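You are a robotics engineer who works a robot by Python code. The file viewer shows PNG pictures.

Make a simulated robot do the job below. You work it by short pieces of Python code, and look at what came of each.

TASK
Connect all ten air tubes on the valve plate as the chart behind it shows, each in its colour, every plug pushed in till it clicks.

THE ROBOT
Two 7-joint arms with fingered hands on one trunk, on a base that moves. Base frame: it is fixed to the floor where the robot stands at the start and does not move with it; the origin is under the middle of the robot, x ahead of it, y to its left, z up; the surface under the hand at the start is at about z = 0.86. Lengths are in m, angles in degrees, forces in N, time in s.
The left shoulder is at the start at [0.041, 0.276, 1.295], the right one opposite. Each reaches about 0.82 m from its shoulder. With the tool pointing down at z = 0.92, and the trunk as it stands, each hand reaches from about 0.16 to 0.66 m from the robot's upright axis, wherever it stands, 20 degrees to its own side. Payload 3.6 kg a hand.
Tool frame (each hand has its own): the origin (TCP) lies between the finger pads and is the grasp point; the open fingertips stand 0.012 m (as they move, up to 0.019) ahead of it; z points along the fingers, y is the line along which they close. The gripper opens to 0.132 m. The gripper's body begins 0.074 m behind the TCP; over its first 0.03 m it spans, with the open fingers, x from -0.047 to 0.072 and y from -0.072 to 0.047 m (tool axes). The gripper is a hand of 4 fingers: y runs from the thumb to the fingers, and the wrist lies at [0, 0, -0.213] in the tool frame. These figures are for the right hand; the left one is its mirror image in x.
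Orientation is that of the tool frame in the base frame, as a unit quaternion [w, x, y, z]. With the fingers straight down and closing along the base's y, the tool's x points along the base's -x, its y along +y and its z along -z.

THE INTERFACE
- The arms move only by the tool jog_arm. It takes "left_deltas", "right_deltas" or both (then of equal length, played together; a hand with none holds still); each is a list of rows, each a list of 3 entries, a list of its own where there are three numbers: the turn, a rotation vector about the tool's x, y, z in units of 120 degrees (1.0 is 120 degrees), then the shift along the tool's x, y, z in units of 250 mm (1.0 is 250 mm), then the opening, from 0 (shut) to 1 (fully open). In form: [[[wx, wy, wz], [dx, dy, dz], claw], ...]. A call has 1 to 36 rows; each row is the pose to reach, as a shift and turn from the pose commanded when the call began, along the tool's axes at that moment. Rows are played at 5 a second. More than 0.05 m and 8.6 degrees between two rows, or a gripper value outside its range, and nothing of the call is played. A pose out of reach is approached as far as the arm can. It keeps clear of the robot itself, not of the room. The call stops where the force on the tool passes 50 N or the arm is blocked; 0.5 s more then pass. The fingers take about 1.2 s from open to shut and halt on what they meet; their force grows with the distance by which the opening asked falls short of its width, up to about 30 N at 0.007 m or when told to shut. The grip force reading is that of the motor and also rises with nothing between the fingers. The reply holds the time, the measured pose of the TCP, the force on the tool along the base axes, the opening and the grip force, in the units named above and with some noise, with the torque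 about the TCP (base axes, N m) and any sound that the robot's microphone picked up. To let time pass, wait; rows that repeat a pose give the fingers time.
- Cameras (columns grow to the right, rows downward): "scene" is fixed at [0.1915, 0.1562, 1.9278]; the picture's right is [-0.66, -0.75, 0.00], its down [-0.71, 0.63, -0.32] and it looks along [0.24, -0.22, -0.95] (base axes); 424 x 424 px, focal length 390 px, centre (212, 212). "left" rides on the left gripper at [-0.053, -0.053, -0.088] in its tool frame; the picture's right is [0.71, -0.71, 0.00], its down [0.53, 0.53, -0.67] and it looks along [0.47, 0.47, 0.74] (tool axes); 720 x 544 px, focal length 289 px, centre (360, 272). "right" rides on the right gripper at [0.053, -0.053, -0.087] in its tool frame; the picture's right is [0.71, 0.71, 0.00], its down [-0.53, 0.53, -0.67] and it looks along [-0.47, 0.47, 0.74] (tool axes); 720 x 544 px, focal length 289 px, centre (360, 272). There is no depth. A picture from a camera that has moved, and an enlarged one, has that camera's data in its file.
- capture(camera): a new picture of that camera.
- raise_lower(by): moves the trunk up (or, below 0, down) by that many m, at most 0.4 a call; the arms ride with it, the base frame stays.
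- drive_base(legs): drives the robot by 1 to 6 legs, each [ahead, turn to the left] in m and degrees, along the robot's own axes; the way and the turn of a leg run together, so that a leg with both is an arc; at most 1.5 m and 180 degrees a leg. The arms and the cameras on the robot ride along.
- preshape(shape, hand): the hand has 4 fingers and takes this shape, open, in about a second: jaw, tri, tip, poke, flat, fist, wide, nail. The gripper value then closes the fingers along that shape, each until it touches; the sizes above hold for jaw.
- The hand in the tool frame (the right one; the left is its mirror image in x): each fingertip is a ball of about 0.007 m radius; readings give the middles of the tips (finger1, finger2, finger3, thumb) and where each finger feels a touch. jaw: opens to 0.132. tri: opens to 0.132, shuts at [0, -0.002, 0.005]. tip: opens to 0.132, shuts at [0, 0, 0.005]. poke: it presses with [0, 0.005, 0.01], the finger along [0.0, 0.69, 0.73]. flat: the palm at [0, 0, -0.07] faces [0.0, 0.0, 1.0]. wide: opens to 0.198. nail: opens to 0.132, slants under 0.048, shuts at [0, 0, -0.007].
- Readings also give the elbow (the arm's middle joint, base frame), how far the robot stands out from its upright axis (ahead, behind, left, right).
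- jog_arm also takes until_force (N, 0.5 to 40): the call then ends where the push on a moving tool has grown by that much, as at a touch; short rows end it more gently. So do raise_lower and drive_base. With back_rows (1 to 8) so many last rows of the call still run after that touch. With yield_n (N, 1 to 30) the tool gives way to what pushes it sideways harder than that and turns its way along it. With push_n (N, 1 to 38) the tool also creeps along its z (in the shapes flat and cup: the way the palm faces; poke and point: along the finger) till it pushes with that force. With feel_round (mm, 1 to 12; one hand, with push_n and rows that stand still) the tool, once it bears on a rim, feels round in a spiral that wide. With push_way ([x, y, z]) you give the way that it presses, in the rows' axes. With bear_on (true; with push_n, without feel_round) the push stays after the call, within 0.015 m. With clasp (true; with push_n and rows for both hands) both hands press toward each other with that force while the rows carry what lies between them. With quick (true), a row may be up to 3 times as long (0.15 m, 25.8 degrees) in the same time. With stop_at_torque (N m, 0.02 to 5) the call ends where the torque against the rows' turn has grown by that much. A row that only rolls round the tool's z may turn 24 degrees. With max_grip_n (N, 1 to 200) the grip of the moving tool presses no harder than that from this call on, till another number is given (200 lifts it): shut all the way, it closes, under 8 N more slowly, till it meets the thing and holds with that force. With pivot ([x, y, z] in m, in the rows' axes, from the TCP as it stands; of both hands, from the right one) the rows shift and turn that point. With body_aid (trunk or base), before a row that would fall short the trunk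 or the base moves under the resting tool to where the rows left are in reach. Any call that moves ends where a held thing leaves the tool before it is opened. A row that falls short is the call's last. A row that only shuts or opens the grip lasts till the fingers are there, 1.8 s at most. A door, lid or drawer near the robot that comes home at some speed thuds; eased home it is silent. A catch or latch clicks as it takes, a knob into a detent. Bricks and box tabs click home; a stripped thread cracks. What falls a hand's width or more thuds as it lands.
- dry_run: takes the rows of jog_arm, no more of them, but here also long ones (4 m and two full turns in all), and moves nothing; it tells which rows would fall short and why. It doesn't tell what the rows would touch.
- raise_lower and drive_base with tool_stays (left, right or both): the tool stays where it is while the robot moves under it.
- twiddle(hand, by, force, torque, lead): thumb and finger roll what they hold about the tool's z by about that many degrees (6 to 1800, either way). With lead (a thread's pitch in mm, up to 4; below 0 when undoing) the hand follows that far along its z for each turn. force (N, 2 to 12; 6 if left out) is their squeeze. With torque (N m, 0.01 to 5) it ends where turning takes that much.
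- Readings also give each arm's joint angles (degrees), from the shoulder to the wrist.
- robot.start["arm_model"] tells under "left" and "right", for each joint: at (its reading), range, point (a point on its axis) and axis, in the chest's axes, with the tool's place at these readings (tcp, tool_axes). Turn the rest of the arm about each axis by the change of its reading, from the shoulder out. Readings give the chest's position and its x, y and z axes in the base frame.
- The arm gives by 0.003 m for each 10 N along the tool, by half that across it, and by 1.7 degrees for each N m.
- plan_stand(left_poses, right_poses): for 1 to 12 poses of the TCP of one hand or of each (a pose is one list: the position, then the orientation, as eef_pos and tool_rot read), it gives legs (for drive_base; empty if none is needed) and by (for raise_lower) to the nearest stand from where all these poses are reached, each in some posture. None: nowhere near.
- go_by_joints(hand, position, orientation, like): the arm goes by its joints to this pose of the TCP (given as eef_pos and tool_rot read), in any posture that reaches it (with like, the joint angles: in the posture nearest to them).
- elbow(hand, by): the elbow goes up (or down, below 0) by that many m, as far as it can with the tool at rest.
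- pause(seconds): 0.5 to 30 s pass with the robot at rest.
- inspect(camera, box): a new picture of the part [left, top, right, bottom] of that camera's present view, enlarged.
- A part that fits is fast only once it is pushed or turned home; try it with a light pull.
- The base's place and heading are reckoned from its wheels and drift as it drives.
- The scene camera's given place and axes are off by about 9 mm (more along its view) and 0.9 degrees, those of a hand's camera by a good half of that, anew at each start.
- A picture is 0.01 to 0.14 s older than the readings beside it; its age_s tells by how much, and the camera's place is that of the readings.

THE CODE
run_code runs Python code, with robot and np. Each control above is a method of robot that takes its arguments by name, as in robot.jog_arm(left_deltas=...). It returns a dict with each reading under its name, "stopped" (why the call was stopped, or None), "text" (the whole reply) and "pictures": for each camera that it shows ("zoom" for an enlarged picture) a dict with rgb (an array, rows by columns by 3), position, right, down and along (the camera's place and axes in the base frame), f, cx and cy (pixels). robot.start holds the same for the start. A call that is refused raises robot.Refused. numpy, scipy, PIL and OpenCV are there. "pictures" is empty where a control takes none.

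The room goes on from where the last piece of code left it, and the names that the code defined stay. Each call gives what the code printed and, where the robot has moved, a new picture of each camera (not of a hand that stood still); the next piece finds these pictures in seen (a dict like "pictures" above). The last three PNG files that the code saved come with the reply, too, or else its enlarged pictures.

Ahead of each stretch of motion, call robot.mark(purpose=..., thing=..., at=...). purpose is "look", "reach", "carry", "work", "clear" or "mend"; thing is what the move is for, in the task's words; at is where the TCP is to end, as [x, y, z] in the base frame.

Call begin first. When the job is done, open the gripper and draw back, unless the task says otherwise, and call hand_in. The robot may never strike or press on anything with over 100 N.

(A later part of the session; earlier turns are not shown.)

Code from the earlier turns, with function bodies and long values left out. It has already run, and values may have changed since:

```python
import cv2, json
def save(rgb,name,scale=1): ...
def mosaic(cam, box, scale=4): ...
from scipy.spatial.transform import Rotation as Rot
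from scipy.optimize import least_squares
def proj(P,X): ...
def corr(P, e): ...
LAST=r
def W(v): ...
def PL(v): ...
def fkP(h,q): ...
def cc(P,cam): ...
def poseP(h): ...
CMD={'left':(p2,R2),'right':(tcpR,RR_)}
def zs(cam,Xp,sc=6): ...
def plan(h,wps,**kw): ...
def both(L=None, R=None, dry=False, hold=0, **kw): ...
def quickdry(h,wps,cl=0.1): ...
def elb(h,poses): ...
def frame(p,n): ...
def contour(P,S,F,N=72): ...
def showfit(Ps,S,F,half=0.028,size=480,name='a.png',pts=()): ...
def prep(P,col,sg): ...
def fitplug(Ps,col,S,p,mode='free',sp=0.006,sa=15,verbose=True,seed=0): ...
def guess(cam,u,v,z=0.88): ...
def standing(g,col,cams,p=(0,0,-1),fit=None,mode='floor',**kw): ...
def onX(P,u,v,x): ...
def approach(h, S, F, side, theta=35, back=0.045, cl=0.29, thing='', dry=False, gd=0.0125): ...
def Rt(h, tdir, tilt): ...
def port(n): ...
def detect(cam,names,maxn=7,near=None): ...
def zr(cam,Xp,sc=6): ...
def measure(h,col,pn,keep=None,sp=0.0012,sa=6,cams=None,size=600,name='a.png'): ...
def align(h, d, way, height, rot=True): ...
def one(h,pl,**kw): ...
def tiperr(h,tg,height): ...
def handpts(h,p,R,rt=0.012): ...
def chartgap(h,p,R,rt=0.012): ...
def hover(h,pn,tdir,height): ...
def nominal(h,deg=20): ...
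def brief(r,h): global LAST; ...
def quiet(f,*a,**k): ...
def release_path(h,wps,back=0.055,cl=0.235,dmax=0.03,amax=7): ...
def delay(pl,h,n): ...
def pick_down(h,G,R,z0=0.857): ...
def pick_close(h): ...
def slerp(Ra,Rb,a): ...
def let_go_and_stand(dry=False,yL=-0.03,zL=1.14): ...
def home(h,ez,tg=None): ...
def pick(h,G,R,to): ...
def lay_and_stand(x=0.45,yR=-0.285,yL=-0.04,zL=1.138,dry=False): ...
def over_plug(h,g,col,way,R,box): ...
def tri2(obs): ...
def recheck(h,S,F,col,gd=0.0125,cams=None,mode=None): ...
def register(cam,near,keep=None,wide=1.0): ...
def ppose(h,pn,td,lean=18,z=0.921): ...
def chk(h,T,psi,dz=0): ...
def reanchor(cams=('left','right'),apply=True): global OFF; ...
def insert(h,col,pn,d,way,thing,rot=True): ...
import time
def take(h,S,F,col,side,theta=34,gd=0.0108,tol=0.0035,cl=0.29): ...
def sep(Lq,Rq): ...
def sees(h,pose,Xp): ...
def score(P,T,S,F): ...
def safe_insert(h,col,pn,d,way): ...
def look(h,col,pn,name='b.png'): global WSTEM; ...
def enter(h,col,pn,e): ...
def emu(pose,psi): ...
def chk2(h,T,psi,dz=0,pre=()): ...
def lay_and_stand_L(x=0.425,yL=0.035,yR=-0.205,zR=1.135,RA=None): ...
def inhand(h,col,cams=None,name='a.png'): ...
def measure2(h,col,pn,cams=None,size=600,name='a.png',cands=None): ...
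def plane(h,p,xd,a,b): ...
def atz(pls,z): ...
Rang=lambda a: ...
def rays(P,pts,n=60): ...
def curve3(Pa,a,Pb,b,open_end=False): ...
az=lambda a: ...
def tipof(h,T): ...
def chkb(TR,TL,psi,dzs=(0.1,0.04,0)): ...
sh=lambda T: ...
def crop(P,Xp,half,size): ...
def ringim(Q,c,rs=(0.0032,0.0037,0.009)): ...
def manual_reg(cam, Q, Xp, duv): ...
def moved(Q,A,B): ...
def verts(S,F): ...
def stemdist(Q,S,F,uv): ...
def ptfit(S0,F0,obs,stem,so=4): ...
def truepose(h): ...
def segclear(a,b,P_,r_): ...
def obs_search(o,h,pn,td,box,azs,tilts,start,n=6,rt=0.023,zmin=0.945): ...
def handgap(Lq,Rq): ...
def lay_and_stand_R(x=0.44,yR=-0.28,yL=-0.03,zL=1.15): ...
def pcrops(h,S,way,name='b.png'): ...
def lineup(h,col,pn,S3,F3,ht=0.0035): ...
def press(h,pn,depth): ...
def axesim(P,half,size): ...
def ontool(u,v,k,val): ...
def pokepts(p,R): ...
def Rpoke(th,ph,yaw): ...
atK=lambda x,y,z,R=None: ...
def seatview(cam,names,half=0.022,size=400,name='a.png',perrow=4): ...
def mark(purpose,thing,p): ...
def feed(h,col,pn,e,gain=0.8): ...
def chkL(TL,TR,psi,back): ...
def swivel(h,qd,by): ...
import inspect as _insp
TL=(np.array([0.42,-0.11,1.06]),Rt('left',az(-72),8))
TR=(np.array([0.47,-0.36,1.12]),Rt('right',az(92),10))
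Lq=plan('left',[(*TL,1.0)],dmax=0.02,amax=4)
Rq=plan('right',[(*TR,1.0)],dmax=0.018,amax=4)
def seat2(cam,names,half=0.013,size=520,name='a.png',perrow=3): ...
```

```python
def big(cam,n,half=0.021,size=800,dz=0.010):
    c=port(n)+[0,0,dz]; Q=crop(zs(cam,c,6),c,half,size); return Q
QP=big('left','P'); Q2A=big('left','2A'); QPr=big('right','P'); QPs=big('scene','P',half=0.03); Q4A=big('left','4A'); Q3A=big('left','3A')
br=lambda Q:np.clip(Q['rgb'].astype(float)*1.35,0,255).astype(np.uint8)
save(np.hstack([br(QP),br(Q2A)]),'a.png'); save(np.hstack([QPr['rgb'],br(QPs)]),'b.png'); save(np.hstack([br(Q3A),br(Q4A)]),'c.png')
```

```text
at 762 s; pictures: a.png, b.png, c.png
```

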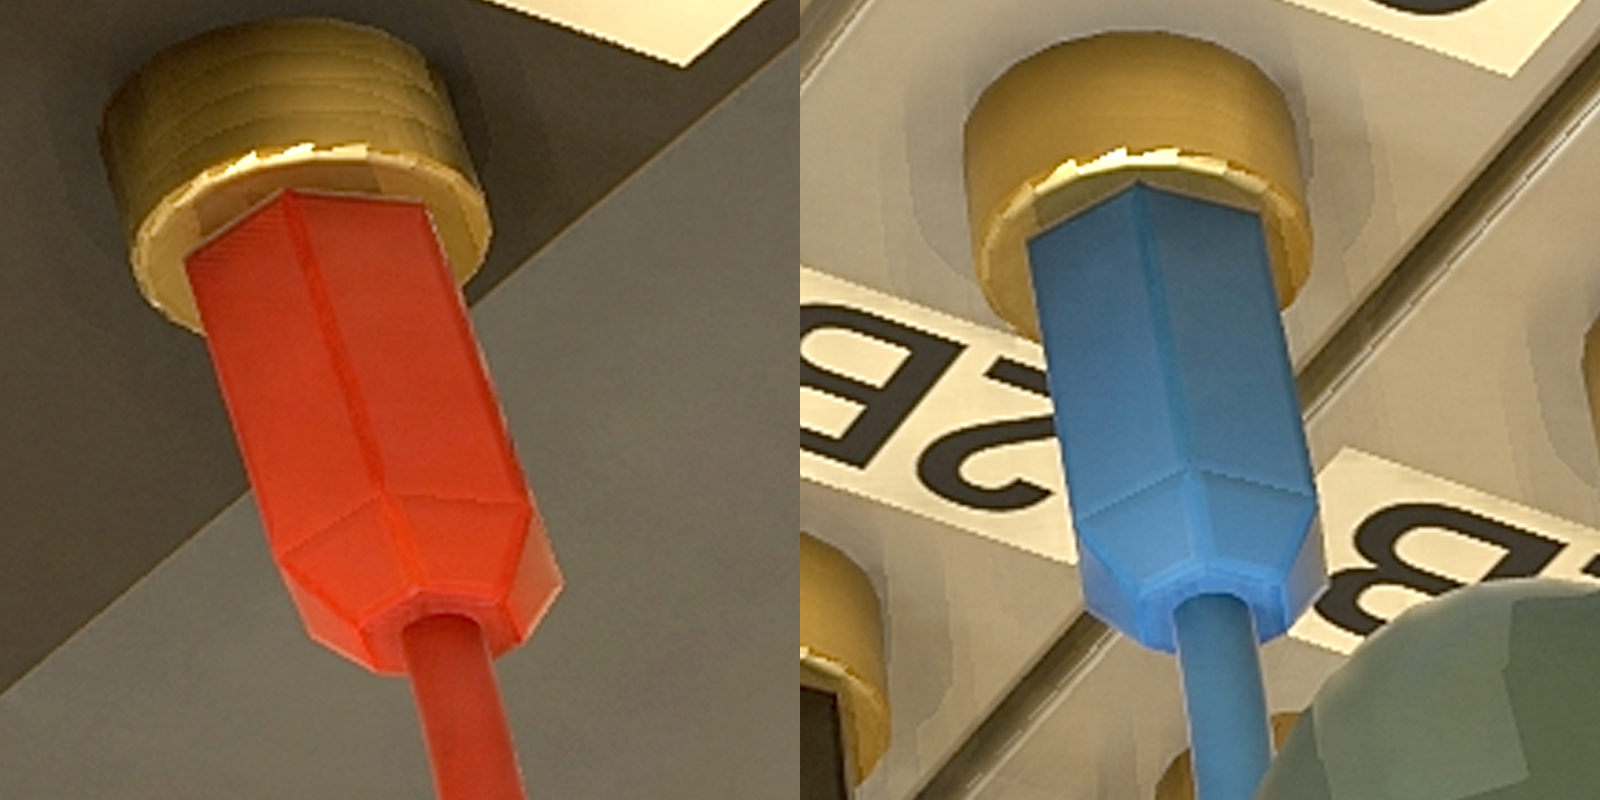

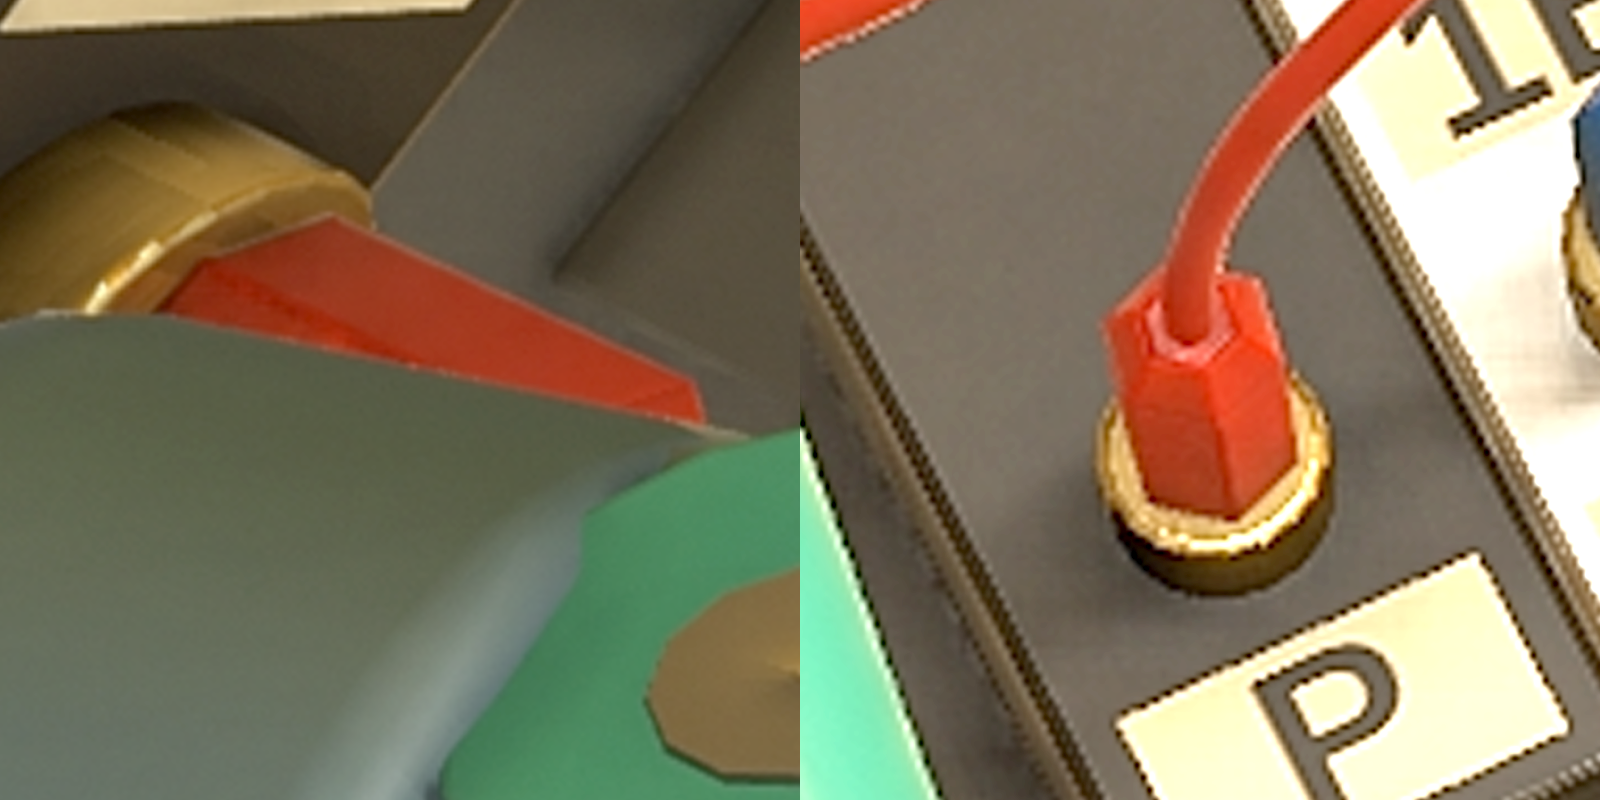

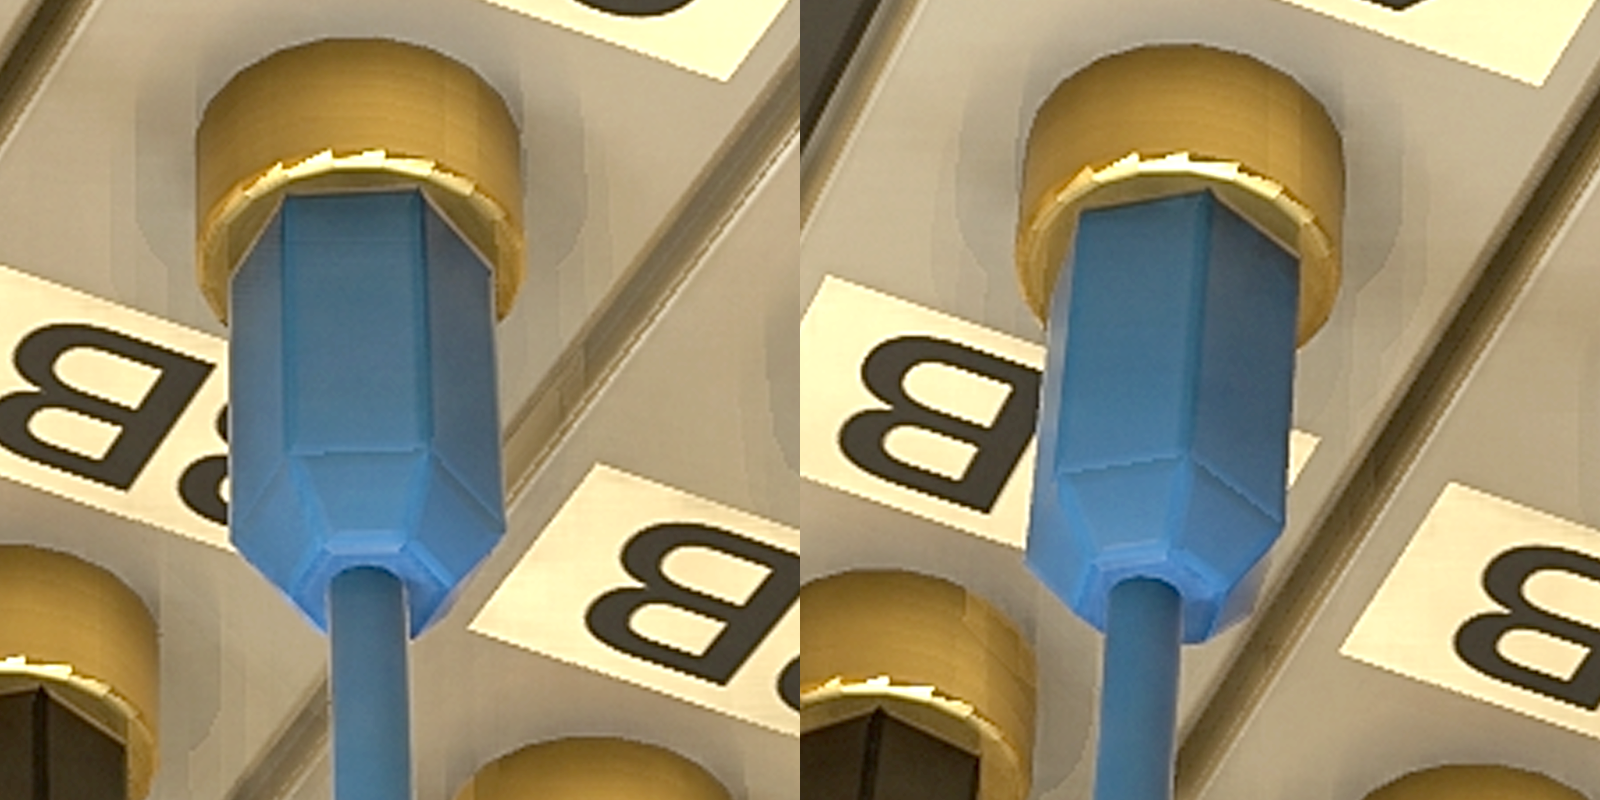

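```python
def seatfit(Q,n,top,lr,pts,hc=0.008):
    P_=port(n); a=np.linspace(0,2*np.pi,180); circ=lambda r_,z:np.array([W(P_+[r_*np.cos(t),r_*np.sin(t),z]) for t in a])
    ub=proj(Q,circ(0.0087,-hc)); ut=proj(Q,circ(0.0087,-0.0005))
    off=np.array([(lr[0]+lr[1])/2-(ut[:,0].min()+ut[:,0].max())/2, top-ub[:,1].min()])
    best=None
    for roll in np.arange(0,60,10):
        F0=np.stack([[0,0,-1.],np.cross([np.cos(np.radians(roll)),np.sin(np.radians(roll)),0],[0,0,-1.]),[np.cos(np.radians(roll)),np.sin(np.radians(roll)),0]],1)
        def f(y):
            F=Rot.from_rotvec(np.radians(y[3:6])).as_matrix()@F0; V=verts(P_+y[:3]*0.001,F); o=[y[:2]/0.1]
            for nm,uv in pts:
                u=proj(Q,np.array([W(p) for p in V[nm]]))+off-uv; o.append(u[np.linalg.norm(u,axis=1).argmin()]/3)
            return np.concatenate(o)
        s=least_squares(f,np.zeros(6),loss='soft_l1',jac=lambda y:np.stack([(f(y+0.02*e_)-f(y-0.02*e_))/0.04 for e_ in np.eye(6)],1))
        if best is None or s.cost<best.cost: best=s
    print(n,'off',off.round(1),'width pred',(ut[:,0].max()-ut[:,0].min()).round(),lr[1]-lr[0],'xyz mm',best.x[:3].round(2),'tilt',best.x[3:5].round(1),'cost',round(best.cost,1))
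A=lambda *l:[('A',p) for p in l]; B=lambda *l:[('B',p) for p in l]
seatfit(QP,'P',18,(130,494),A((287,188),(186,260),(424,202))+B((384,493),(277,560),(530,502),(564,583),(309,634)))
seatfit(Q2A,'2A',30,(170,514),A((337,179),(228,241),(461,212))+B((389,463),(277,524),(514,495),(527,585),(285,606)))
seatfit(Q3A,'3A',38,(195,528),A((284,195),(421,189),(231,279),(494,270))+B((290,454),(430,448),(230,540),(506,532)))
seatfit(Q4A,'4A',43,(214,542),A((281,209),(409,187),(501,259))+B((258,474),(392,453),(486,527),(226,565)))
```

```text
P off [-38.6  -9. ] width pred 358.0 364 xyz mm [ 0.02 -0.01  2.  ] tilt [ 1.9 -1.8] cost 3.8
2A off [-38.2  -7.1] width pred 339.0 344 xyz mm [-0.04  0.1   1.4 ] tilt [ 0.1 -2.7] cost 5.2
3A off [-33.8  -4.2] width pred 332.0 333 xyz mm [ 0.01 -0.01  1.26] tilt [ 2.9 -3.5] cost 1.2
4A off [-32.7  -4.5] width pred 326.0 328 xyz mm [ 0.01 -0.02  1.26] tilt [ 0.7 -1.1] cost 0.6
at 762 s; pictures: none, as the robot has not moved
```

```python
seat2('left',['VAC','BLOW','AIR','4B','3B','2B'],name='a.png')
seat2('left',['CIN','COUT','GIN'],name='b.png')
seat2('right',['CUP','VAC','BLOW','NIN','NOUT','REG'],name='c.png')
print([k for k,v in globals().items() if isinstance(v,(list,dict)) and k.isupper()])
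```

```text
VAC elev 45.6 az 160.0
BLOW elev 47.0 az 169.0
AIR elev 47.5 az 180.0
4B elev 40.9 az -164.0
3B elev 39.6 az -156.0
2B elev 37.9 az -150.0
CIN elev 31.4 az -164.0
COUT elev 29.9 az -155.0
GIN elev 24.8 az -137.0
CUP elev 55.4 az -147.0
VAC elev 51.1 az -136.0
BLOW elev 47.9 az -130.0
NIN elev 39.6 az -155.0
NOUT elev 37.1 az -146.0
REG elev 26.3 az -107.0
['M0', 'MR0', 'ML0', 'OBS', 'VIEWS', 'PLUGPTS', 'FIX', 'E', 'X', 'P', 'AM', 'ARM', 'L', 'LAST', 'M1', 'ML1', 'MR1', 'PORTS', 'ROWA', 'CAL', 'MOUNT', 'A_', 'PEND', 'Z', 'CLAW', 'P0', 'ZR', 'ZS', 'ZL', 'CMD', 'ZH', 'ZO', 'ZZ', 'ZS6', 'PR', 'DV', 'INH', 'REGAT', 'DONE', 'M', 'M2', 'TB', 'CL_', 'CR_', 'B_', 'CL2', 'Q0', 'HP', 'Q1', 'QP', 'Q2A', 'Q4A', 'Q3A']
at 762 s; pictures: a.png, b.png, c.png
```

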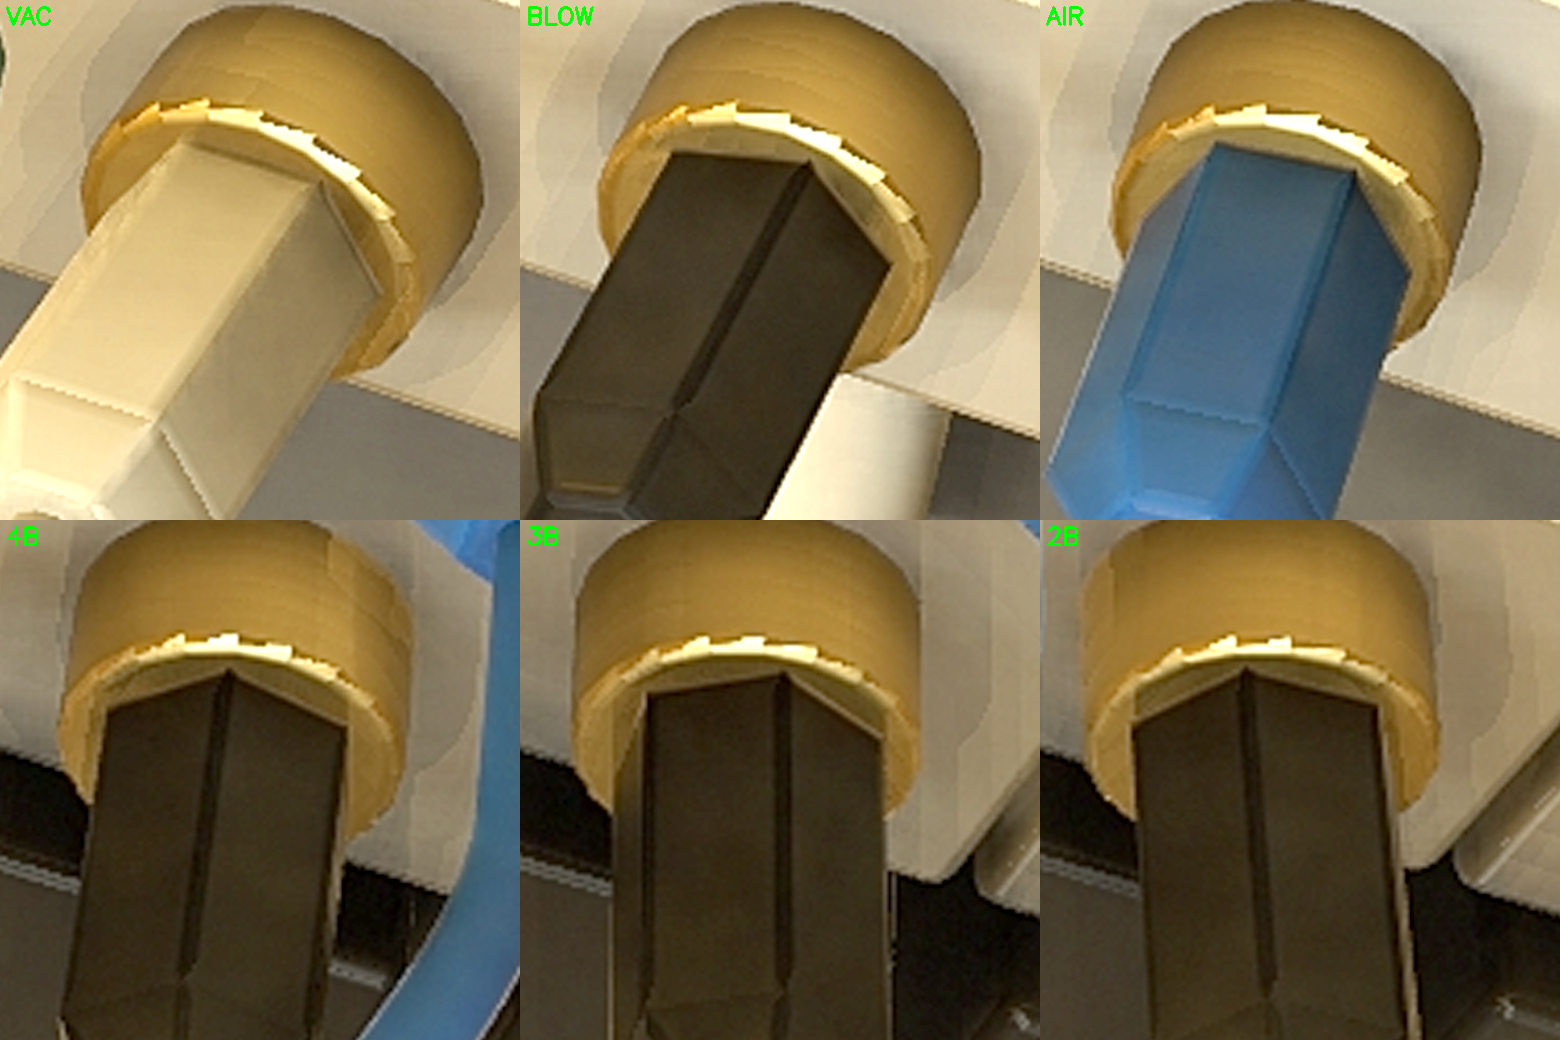

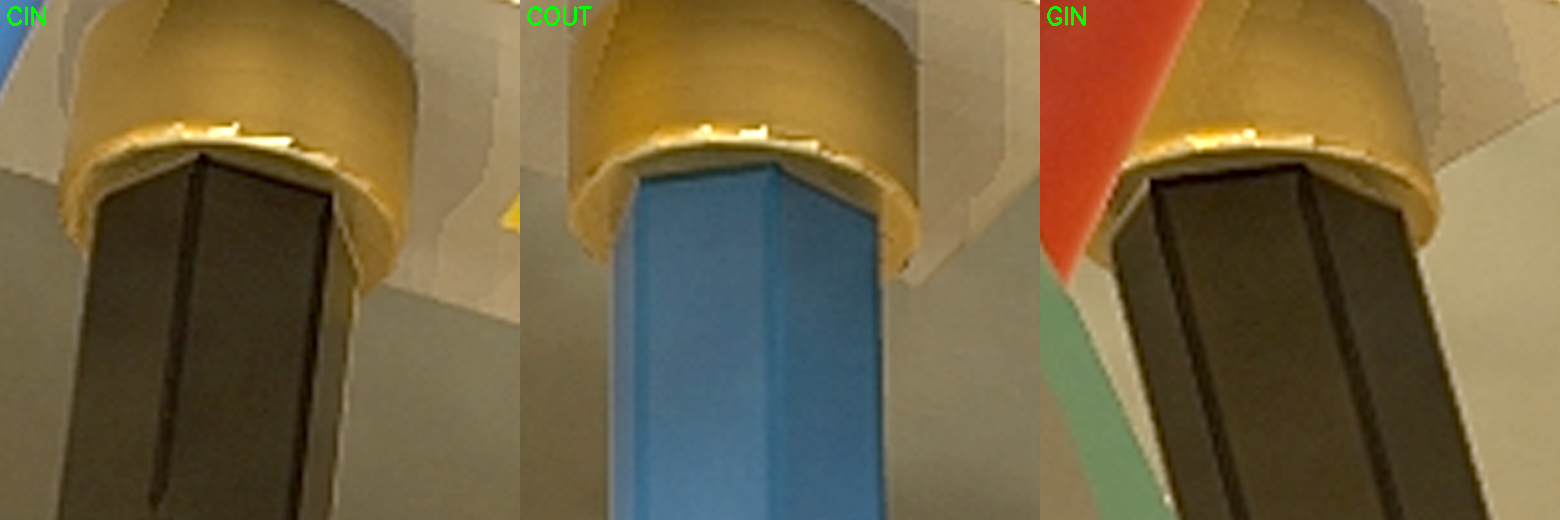

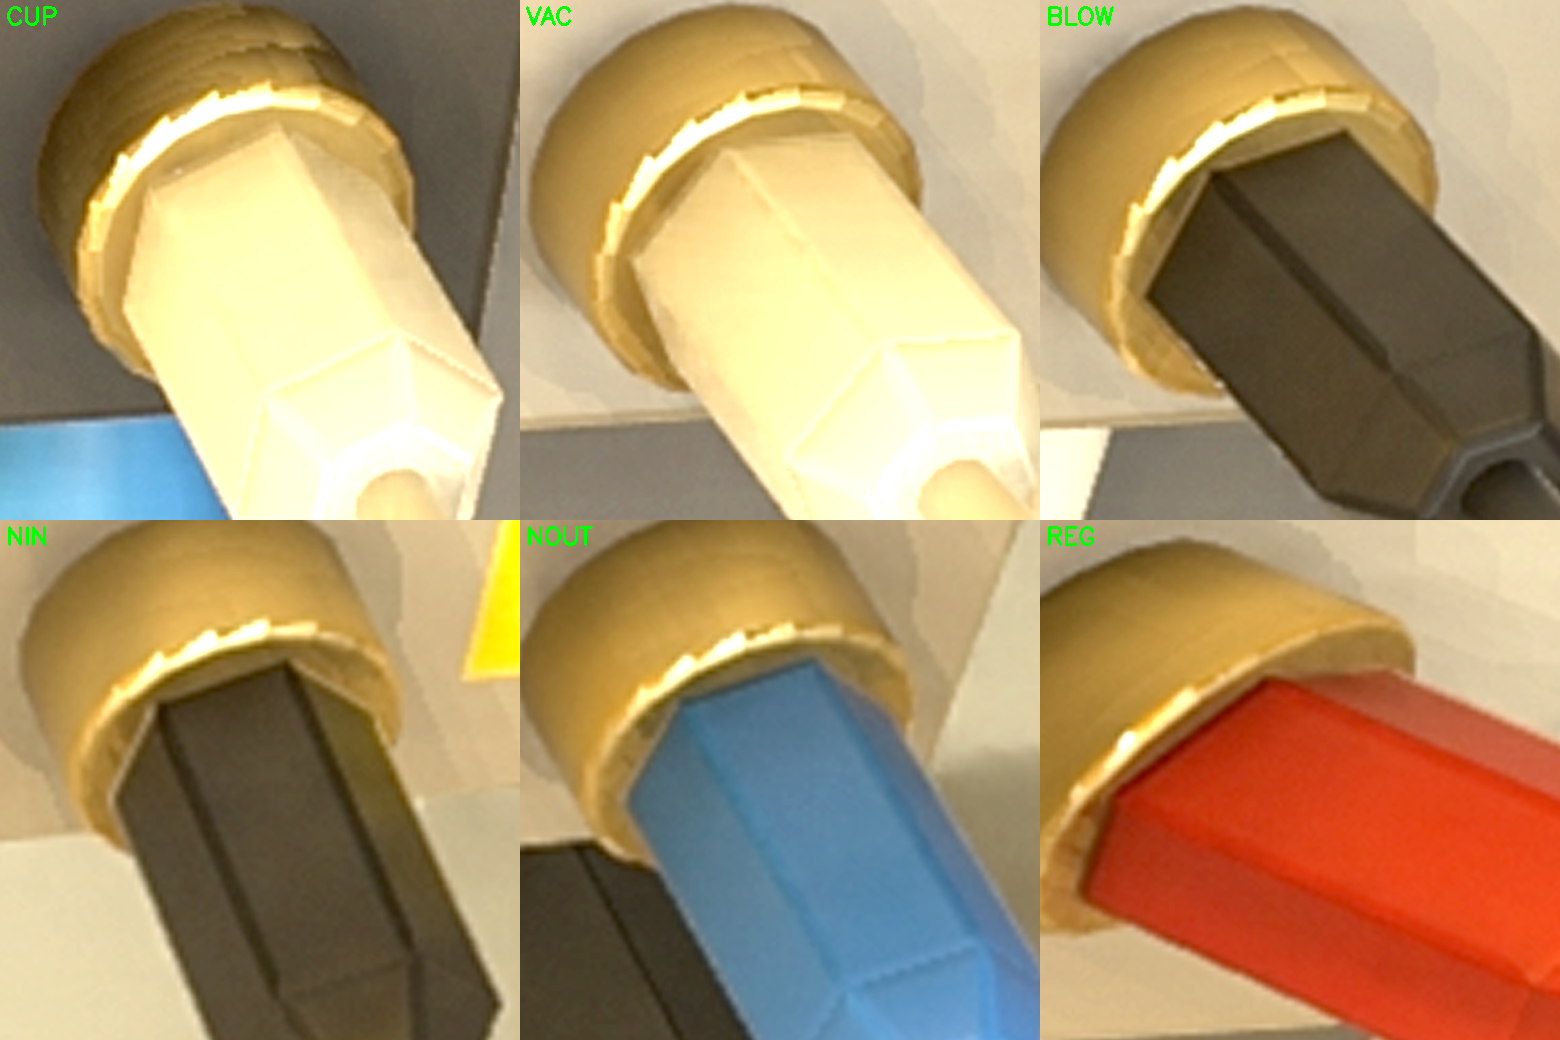

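```python
Ms=mosaic('scene',[100,100,240,240],6); save(Ms['rgb'],'a.png'); print(Ms['rgb'].shape,{k:Ms[k] for k in ('f','cx','cy')})
Zl=robot.inspect(camera='left',box=[400,280,640,461])['pictures']['zoom']; save(np.clip(Zl['rgb']*1.4,0,255).astype(np.uint8),'b.png')
Zr=robot.inspect(camera='right',box=[480,150,720,331])['pictures']['zoom']; save(Zr['rgb'],'c.png')
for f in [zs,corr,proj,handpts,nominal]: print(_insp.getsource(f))
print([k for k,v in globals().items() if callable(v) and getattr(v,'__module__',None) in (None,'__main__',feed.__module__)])
```

```text
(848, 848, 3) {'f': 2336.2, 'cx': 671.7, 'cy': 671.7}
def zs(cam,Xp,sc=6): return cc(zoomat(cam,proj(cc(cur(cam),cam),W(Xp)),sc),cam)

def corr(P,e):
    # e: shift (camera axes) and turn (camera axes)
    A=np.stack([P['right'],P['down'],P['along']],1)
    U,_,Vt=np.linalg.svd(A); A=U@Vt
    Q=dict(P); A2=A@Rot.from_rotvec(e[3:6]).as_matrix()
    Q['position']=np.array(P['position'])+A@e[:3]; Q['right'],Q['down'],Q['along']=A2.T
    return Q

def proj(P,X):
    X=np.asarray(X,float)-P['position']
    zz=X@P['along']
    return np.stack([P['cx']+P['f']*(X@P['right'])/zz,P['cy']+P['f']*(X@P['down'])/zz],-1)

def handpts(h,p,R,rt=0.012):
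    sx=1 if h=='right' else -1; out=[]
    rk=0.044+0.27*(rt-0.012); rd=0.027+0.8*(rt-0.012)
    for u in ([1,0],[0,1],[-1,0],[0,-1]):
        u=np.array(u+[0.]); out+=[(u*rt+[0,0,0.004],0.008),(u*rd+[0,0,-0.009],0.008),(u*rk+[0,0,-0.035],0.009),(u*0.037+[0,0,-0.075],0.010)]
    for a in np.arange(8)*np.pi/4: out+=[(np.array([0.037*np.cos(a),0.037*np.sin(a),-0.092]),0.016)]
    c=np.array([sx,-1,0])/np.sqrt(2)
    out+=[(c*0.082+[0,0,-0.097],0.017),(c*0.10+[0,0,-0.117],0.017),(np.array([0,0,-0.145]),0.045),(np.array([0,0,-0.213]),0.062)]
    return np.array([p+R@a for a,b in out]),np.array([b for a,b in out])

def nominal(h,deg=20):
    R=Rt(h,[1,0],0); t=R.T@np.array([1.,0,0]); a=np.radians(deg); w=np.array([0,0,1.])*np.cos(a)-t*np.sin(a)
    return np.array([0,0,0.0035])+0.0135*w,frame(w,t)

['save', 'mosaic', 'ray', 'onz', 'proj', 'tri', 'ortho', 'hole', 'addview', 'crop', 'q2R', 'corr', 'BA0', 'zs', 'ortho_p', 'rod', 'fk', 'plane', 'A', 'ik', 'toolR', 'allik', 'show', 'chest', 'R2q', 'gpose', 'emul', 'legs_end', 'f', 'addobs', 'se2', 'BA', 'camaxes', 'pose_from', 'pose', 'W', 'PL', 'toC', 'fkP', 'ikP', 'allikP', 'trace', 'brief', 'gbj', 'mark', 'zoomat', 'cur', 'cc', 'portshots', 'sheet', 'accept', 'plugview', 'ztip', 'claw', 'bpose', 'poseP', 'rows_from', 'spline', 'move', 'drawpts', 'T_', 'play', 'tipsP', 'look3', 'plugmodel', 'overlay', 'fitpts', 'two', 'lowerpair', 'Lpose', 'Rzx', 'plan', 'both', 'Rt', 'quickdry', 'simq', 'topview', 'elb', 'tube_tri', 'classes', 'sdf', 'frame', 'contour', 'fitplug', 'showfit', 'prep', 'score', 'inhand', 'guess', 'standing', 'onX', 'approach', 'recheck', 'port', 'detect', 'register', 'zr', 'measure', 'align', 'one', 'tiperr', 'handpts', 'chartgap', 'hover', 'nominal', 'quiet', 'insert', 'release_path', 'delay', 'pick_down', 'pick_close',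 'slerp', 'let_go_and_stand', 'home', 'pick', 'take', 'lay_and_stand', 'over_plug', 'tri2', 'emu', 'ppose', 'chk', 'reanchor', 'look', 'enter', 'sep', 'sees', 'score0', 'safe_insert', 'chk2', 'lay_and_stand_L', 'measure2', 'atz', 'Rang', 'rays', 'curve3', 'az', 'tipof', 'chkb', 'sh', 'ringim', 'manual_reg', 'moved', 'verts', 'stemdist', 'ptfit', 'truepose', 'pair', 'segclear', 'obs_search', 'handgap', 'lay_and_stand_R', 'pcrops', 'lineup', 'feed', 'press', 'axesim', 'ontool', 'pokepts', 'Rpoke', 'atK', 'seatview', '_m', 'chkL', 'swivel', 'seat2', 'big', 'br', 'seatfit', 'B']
at 762 s; pictures: a.png, b.png, c.png
```

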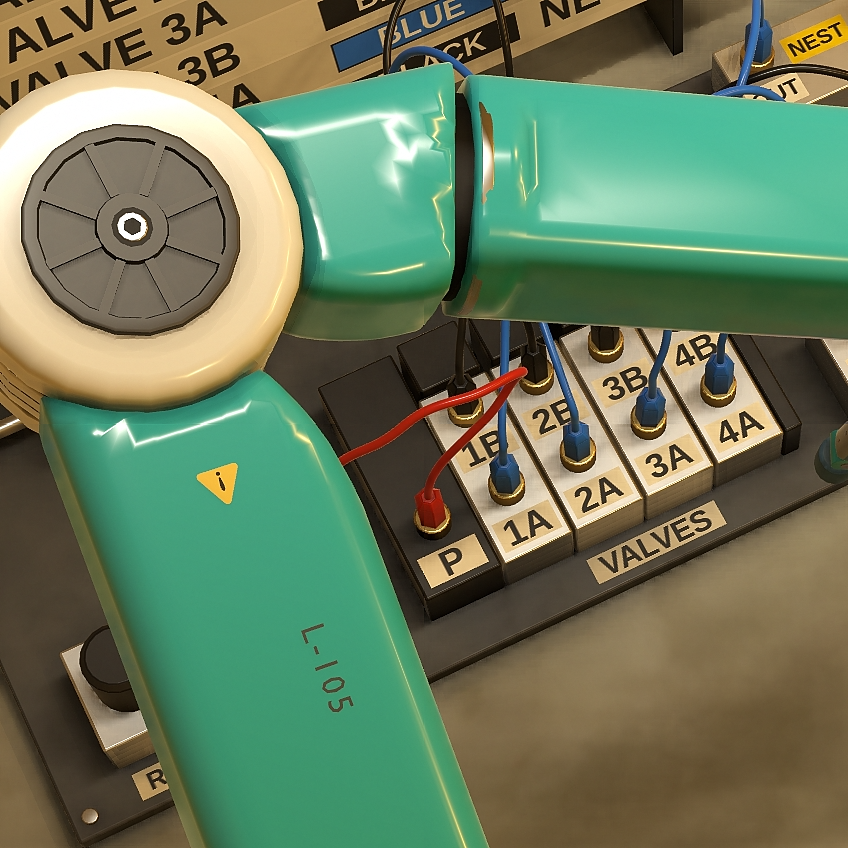

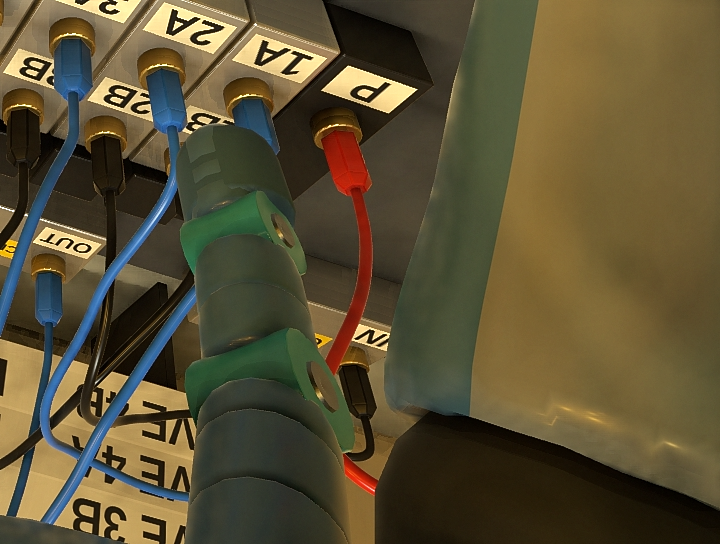

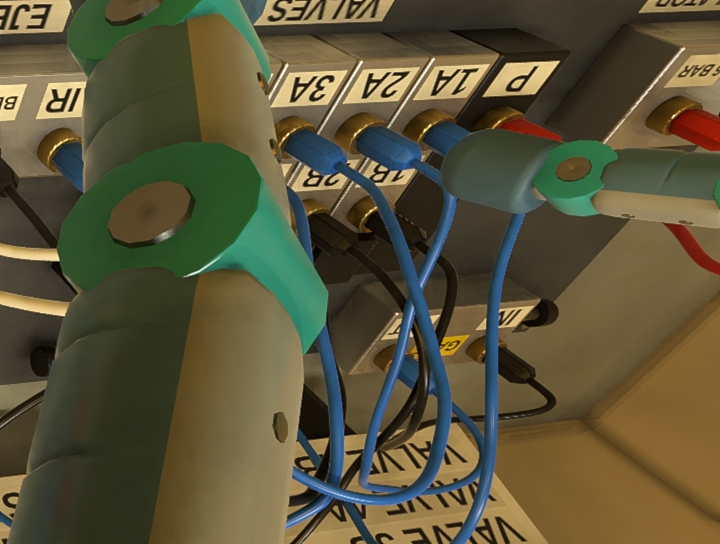

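```python
Ps_=cc(Ms,'scene'); Pl_=cc(Zl,'left'); Pr_=cc(Zr,'right')
def rayP(P,uv):
    d=P['along']+P['right']*(uv[0]-P['cx'])/P['f']+P['down']*(uv[1]-P['cy'])/P['f']; return np.array(P['position']),d/np.linalg.norm(d)
def poly(pts,n=25): pts=np.array(pts,float); return np.vstack([np.linspace(pts[i],pts[i+1],n) for i in range(len(pts)-1)])
def cross2(Pa,ptsa,Pb,polyb):
    out=[]
    for uv in ptsa:
        o1,d1=rayP(Pa,uv); best=None
        for w in poly(polyb):
            o2,d2=rayP(Pb,w); t=np.linalg.lstsq(np.stack([d1,-d2],1),o2-o1,rcond=None)[0]; x1,x2=o1+t[0]*d1,o2+t[1]*d2; g=np.linalg.norm(x1-x2)
            if best is None or g<best[0]: best=(g,PL((x1+x2)/2))
        print(uv,best[1].round(3),round(best[0]*1000,1)); out.append(best[1])
    return np.array(out)
redS=[(430,492),(436,470),(460,443),(480,422),(500,398),(522,374)]
RED=cross2(Pl_,[(356,190),(364,230),(366,270),(355,310),(335,352)],Ps_,redS)
cross2(Pl_,[(347,463),(376,488)],Ps_,[(524,372),(500,382),(470,395),(430,408),(400,428),(345,460)])
B1=cross2(Pr_,[(518,215),(500,250),(492,320)],Ps_,[(506,455),(503,400),(506,320),(506,250)])
for t in (30,35):
    RP=Rot.from_rotvec([0,-np.radians(t),0]).as_matrix()@Rt('left',az(-90),0); pP=port('P')+[0,0,0.0128]-0.005*RP[:,2]
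    print(t,RP[:,2].round(2),pP.round(4))
    CMD['left']=CMD['left']
    pl_=plan('left',[(np.array([0.455,0.03,1.05]),Rot.from_rotvec([0,-np.radians(t*0.6),0]).as_matrix()@Rt('left',az(-84),2),0.4),(pP-0.075*RP[:,2],RP,0.235),(pP,RP,0.235)],dmax=0.03,amax=6)
    elb('left',pl_[0]); both(L=pl_,dry=True)
print(fkP('left',np.radians(LAST['left_joint angles']))[2].round(3))
```

```text
(356, 190) [0.563 0.099 0.934] 0.8
(364, 230) [0.562 0.096 0.953] 0.0
(366, 270) [0.559 0.089 0.972] 0.2
(355, 310) [0.557 0.078 0.991] 0.1
(335, 352) [0.556 0.065 1.008] 0.2
(347, 463) [0.548 0.052 1.045] 0.2
(376, 488) [0.545 0.057 1.051] 0.0
(518, 215) [0.573 0.055 0.964] 0.3
(500, 250) [0.586 0.048 0.971] 0.1
(492, 320) [0.605 0.036 0.994] 0.3
30 [ 0.5  -0.   -0.87] [0.5604 0.1014 0.9263]
left elbow min [0.46  0.199 1.266] max [0.491 0.354 1.357] q end [  89.   55. -109.  130.   43.  -69.   71.] q6 range -75.0 -69.0 q2min 32.0
13 rows; every row is in reach
left fingertips at the last pose, as now bent (base frame): [[0.513, -0.088, 0.895], [0.598, -0.112, 0.946], [0.625, -0.014, 0.946], [0.541, 0.01, 0.894]]
35 [ 0.57 -0.   -0.82] [0.56   0.1014 0.926 ]
left elbow min [0.466 0.198 1.265] max [0.491 0.341 1.36 ] q end [  90.   53. -112.  132.   35.  -72.   78.] q6 range -78.0 -70.0 q2min 32.0
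13 rows; left hand would fall short: row 7, 8, 9 (row 7: joint 3, 4 at its end (1 is at the shoulder); short by 0.014 m and 2.0 degrees; another posture of the arm reaches the last pose; with body_aid the robot looks for a place from which the rows are in reach)
left fingertips at the last pose, as now bent (base frame): [[0.516, -0.089, 0.892], [0.596, -0.111, 0.95], [0.623, -0.013, 0.95], [0.544, 0.009, 0.891]]
[[ 0.169  0.15   1.214]
 [ 0.195  0.208  1.239]
 [ 0.283  0.211  1.269]
 [ 0.492  0.19   1.336]
 [ 0.483  0.095  1.32 ]
 [ 0.408 -0.079  1.271]
 [ 0.41  -0.087  1.216]]
at 762 s; pictures: scene
```

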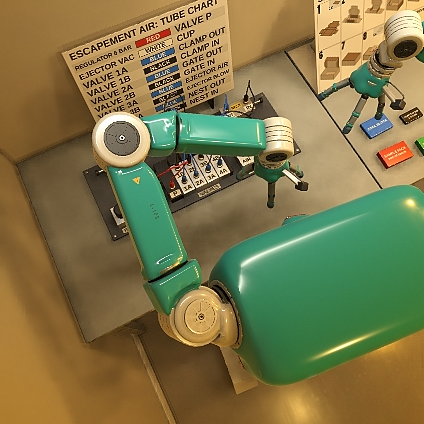

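```python
RP=Rot.from_rotvec([0,-np.radians(30),0]).as_matrix()@Rt('left',az(-90),0); pP=port('P')+[0,0,0.0128]-0.005*RP[:,2]
pre=pP+[-0.042,0,0.012]
Lq=plan('left',[(np.array([0.455,0.02,1.0]),Rot.from_rotvec([0,-np.radians(16),0]).as_matrix()@Rt('left',az(-83),3),0.35),(np.array([0.495,0.092,0.95]),RP,0.265),(pre,RP,0.265)],dmax=0.028,amax=6)
o=elb('left',Lq[0]); both(L=Lq,dry=True)
for (p_,R_),c_ in zip(Lq[0],Lq[1]):
    Po,ro=handpts('left',p_,R_,0.007+0.066*c_); print(p_.round(3),round(c_,2),'maxX',(Po[:,0]+ro).max().round(3),'minz',(Po[:,2]-ro).min().round(3))
print(quickdry('left',[(pre,RP),(pP,RP),(pP-[0,0,0.009],RP)]))
```

```text
left elbow min [0.48  0.196 1.286] max [0.492 0.33  1.337] q end [  94.   53. -113.  139.   41.  -72.   81.] q6 range -77.0 -70.0 q2min 32.0
12 rows; every row is in reach
left fingertips at the last pose, as now bent (base frame): [[0.473, -0.077, 0.907], [0.558, -0.101, 0.958], [0.585, -0.003, 0.958], [0.501, 0.021, 0.906]]
[ 0.422 -0.098  1.056] 0.94 maxX 0.493 minz 1.036
[ 0.426 -0.074  1.046] 0.83 maxX 0.491 minz 1.025
[ 0.432 -0.051  1.036] 0.72 maxX 0.489 minz 1.015
[ 0.438 -0.028  1.025] 0.6 maxX 0.489 minz 1.004
[ 0.446 -0.006  1.014] 0.49 maxX 0.49 minz 0.993
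[0.453 0.016 1.002] 0.37 maxX 0.491 minz 0.983
[0.462 0.037 0.99 ] 0.33 maxX 0.496 minz 0.97
[0.47  0.058 0.977] 0.33 maxX 0.503 minz 0.956
[0.481 0.077 0.963] 0.33 maxX 0.512 minz 0.942
[0.496 0.093 0.949] 0.26 maxX 0.523 minz 0.929
[0.511 0.099 0.941] 0.26 maxX 0.538 minz 0.921
[0.518 0.101 0.938] 0.26 maxX 0.545 minz 0.918
every row is in reach
at 762 s; pictures: scene
```

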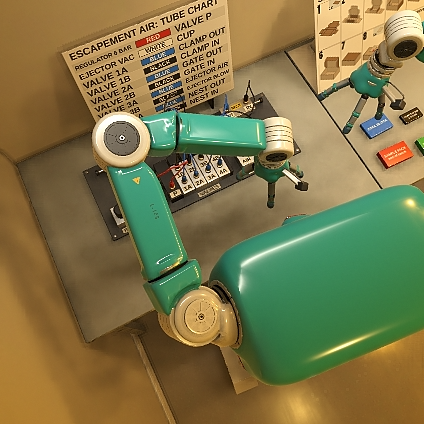

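```python
mark('reach','red plug at VALVE P',pP); r=both(L=Lq,hold=1); time.sleep(0.3)
c=port('P')+[0,0,0.01]; Ql=crop(zs('left',c,3),c,0.04,800); Qr=crop(zs('right',c+[-0.02,0,0.01],6),c+[-0.02,0,0.01],0.05,800)
save(np.hstack([ringim(Ql,port('P'),(0.0087,)),ringim(Qr,port('P'),(0.0087,))]),'a.png')
```

```text
t 765.4 
  left [0.517 0.103 0.938] F [-0.5  0.6 -0.2] w 0.0346 grip 0.1 q [96, 52, -116, 139, 41, -71, 83] elb [0.48 0.33 1.29]
  left err mm [-2.4  1.8 -0.9] deg [0.04 0.16 0.24]
at 765 s; pictures: scene, left, a.png
```

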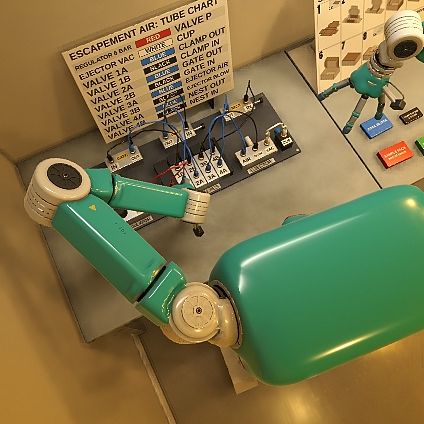

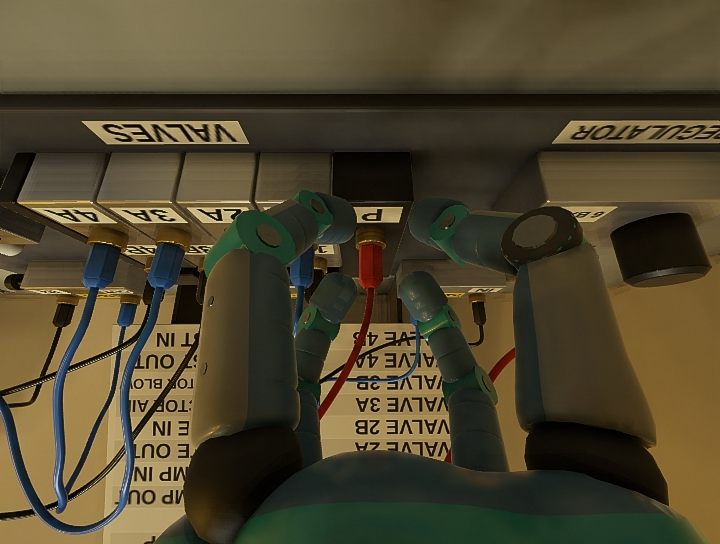

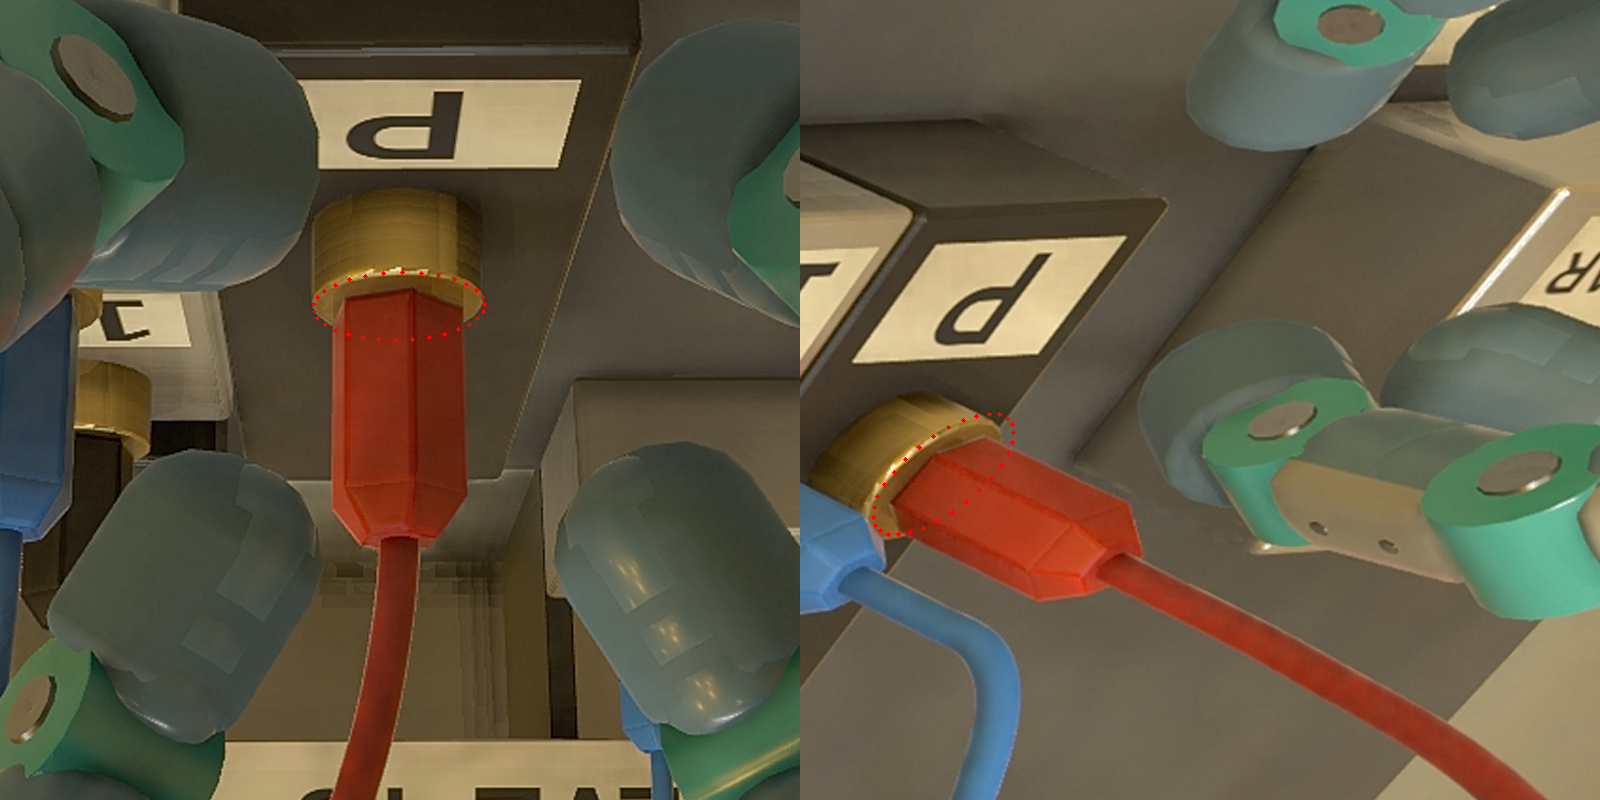

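```python
p,R=truepose('left'); print('true',p.round(4),'read',poseP('left')[0].round(4),'cmd',CMD['left'][0].round(4))
tips=np.array(LAST['left_fingertips']); print(tips)
im=Ql['rgb'].copy()
for t in tips:
    u=proj(Ql,W(p+R@t)); d=np.linalg.norm(W(p+R@t)-Ql['position']); cv2.circle(im,tuple(int(v) for v in u),int(Ql['f']*0.008/d),(0,255,0),1); print((p+R@t).round(4),u.round())
save(im,'a.png')
seat2('left',['P','2A','3A'],name='b.png')
```

```text
true [0.5161 0.1041 0.9371] read [0.516  0.1032 0.9374] cmd [0.5184 0.1014 0.9383]
[[-0.0239 -0.0004  0.0047]
 [ 0.0007  0.0239  0.0057]
 [ 0.0229  0.      0.0052]
 [-0.0003 -0.0245  0.0064]]
[0.5036 0.0874 0.9244] [222. 165.]
[0.5341 0.0878 0.9408] [247. 533.]
[0.5327 0.1204 0.9407] [661. 526.]
[0.504  0.1211 0.9229] [740. 145.]
P elev 23.1 az -177.0
2A elev 21.3 az 156.0
3A elev 19.3 az 145.0
at 765 s; pictures: a.png, b.png
```

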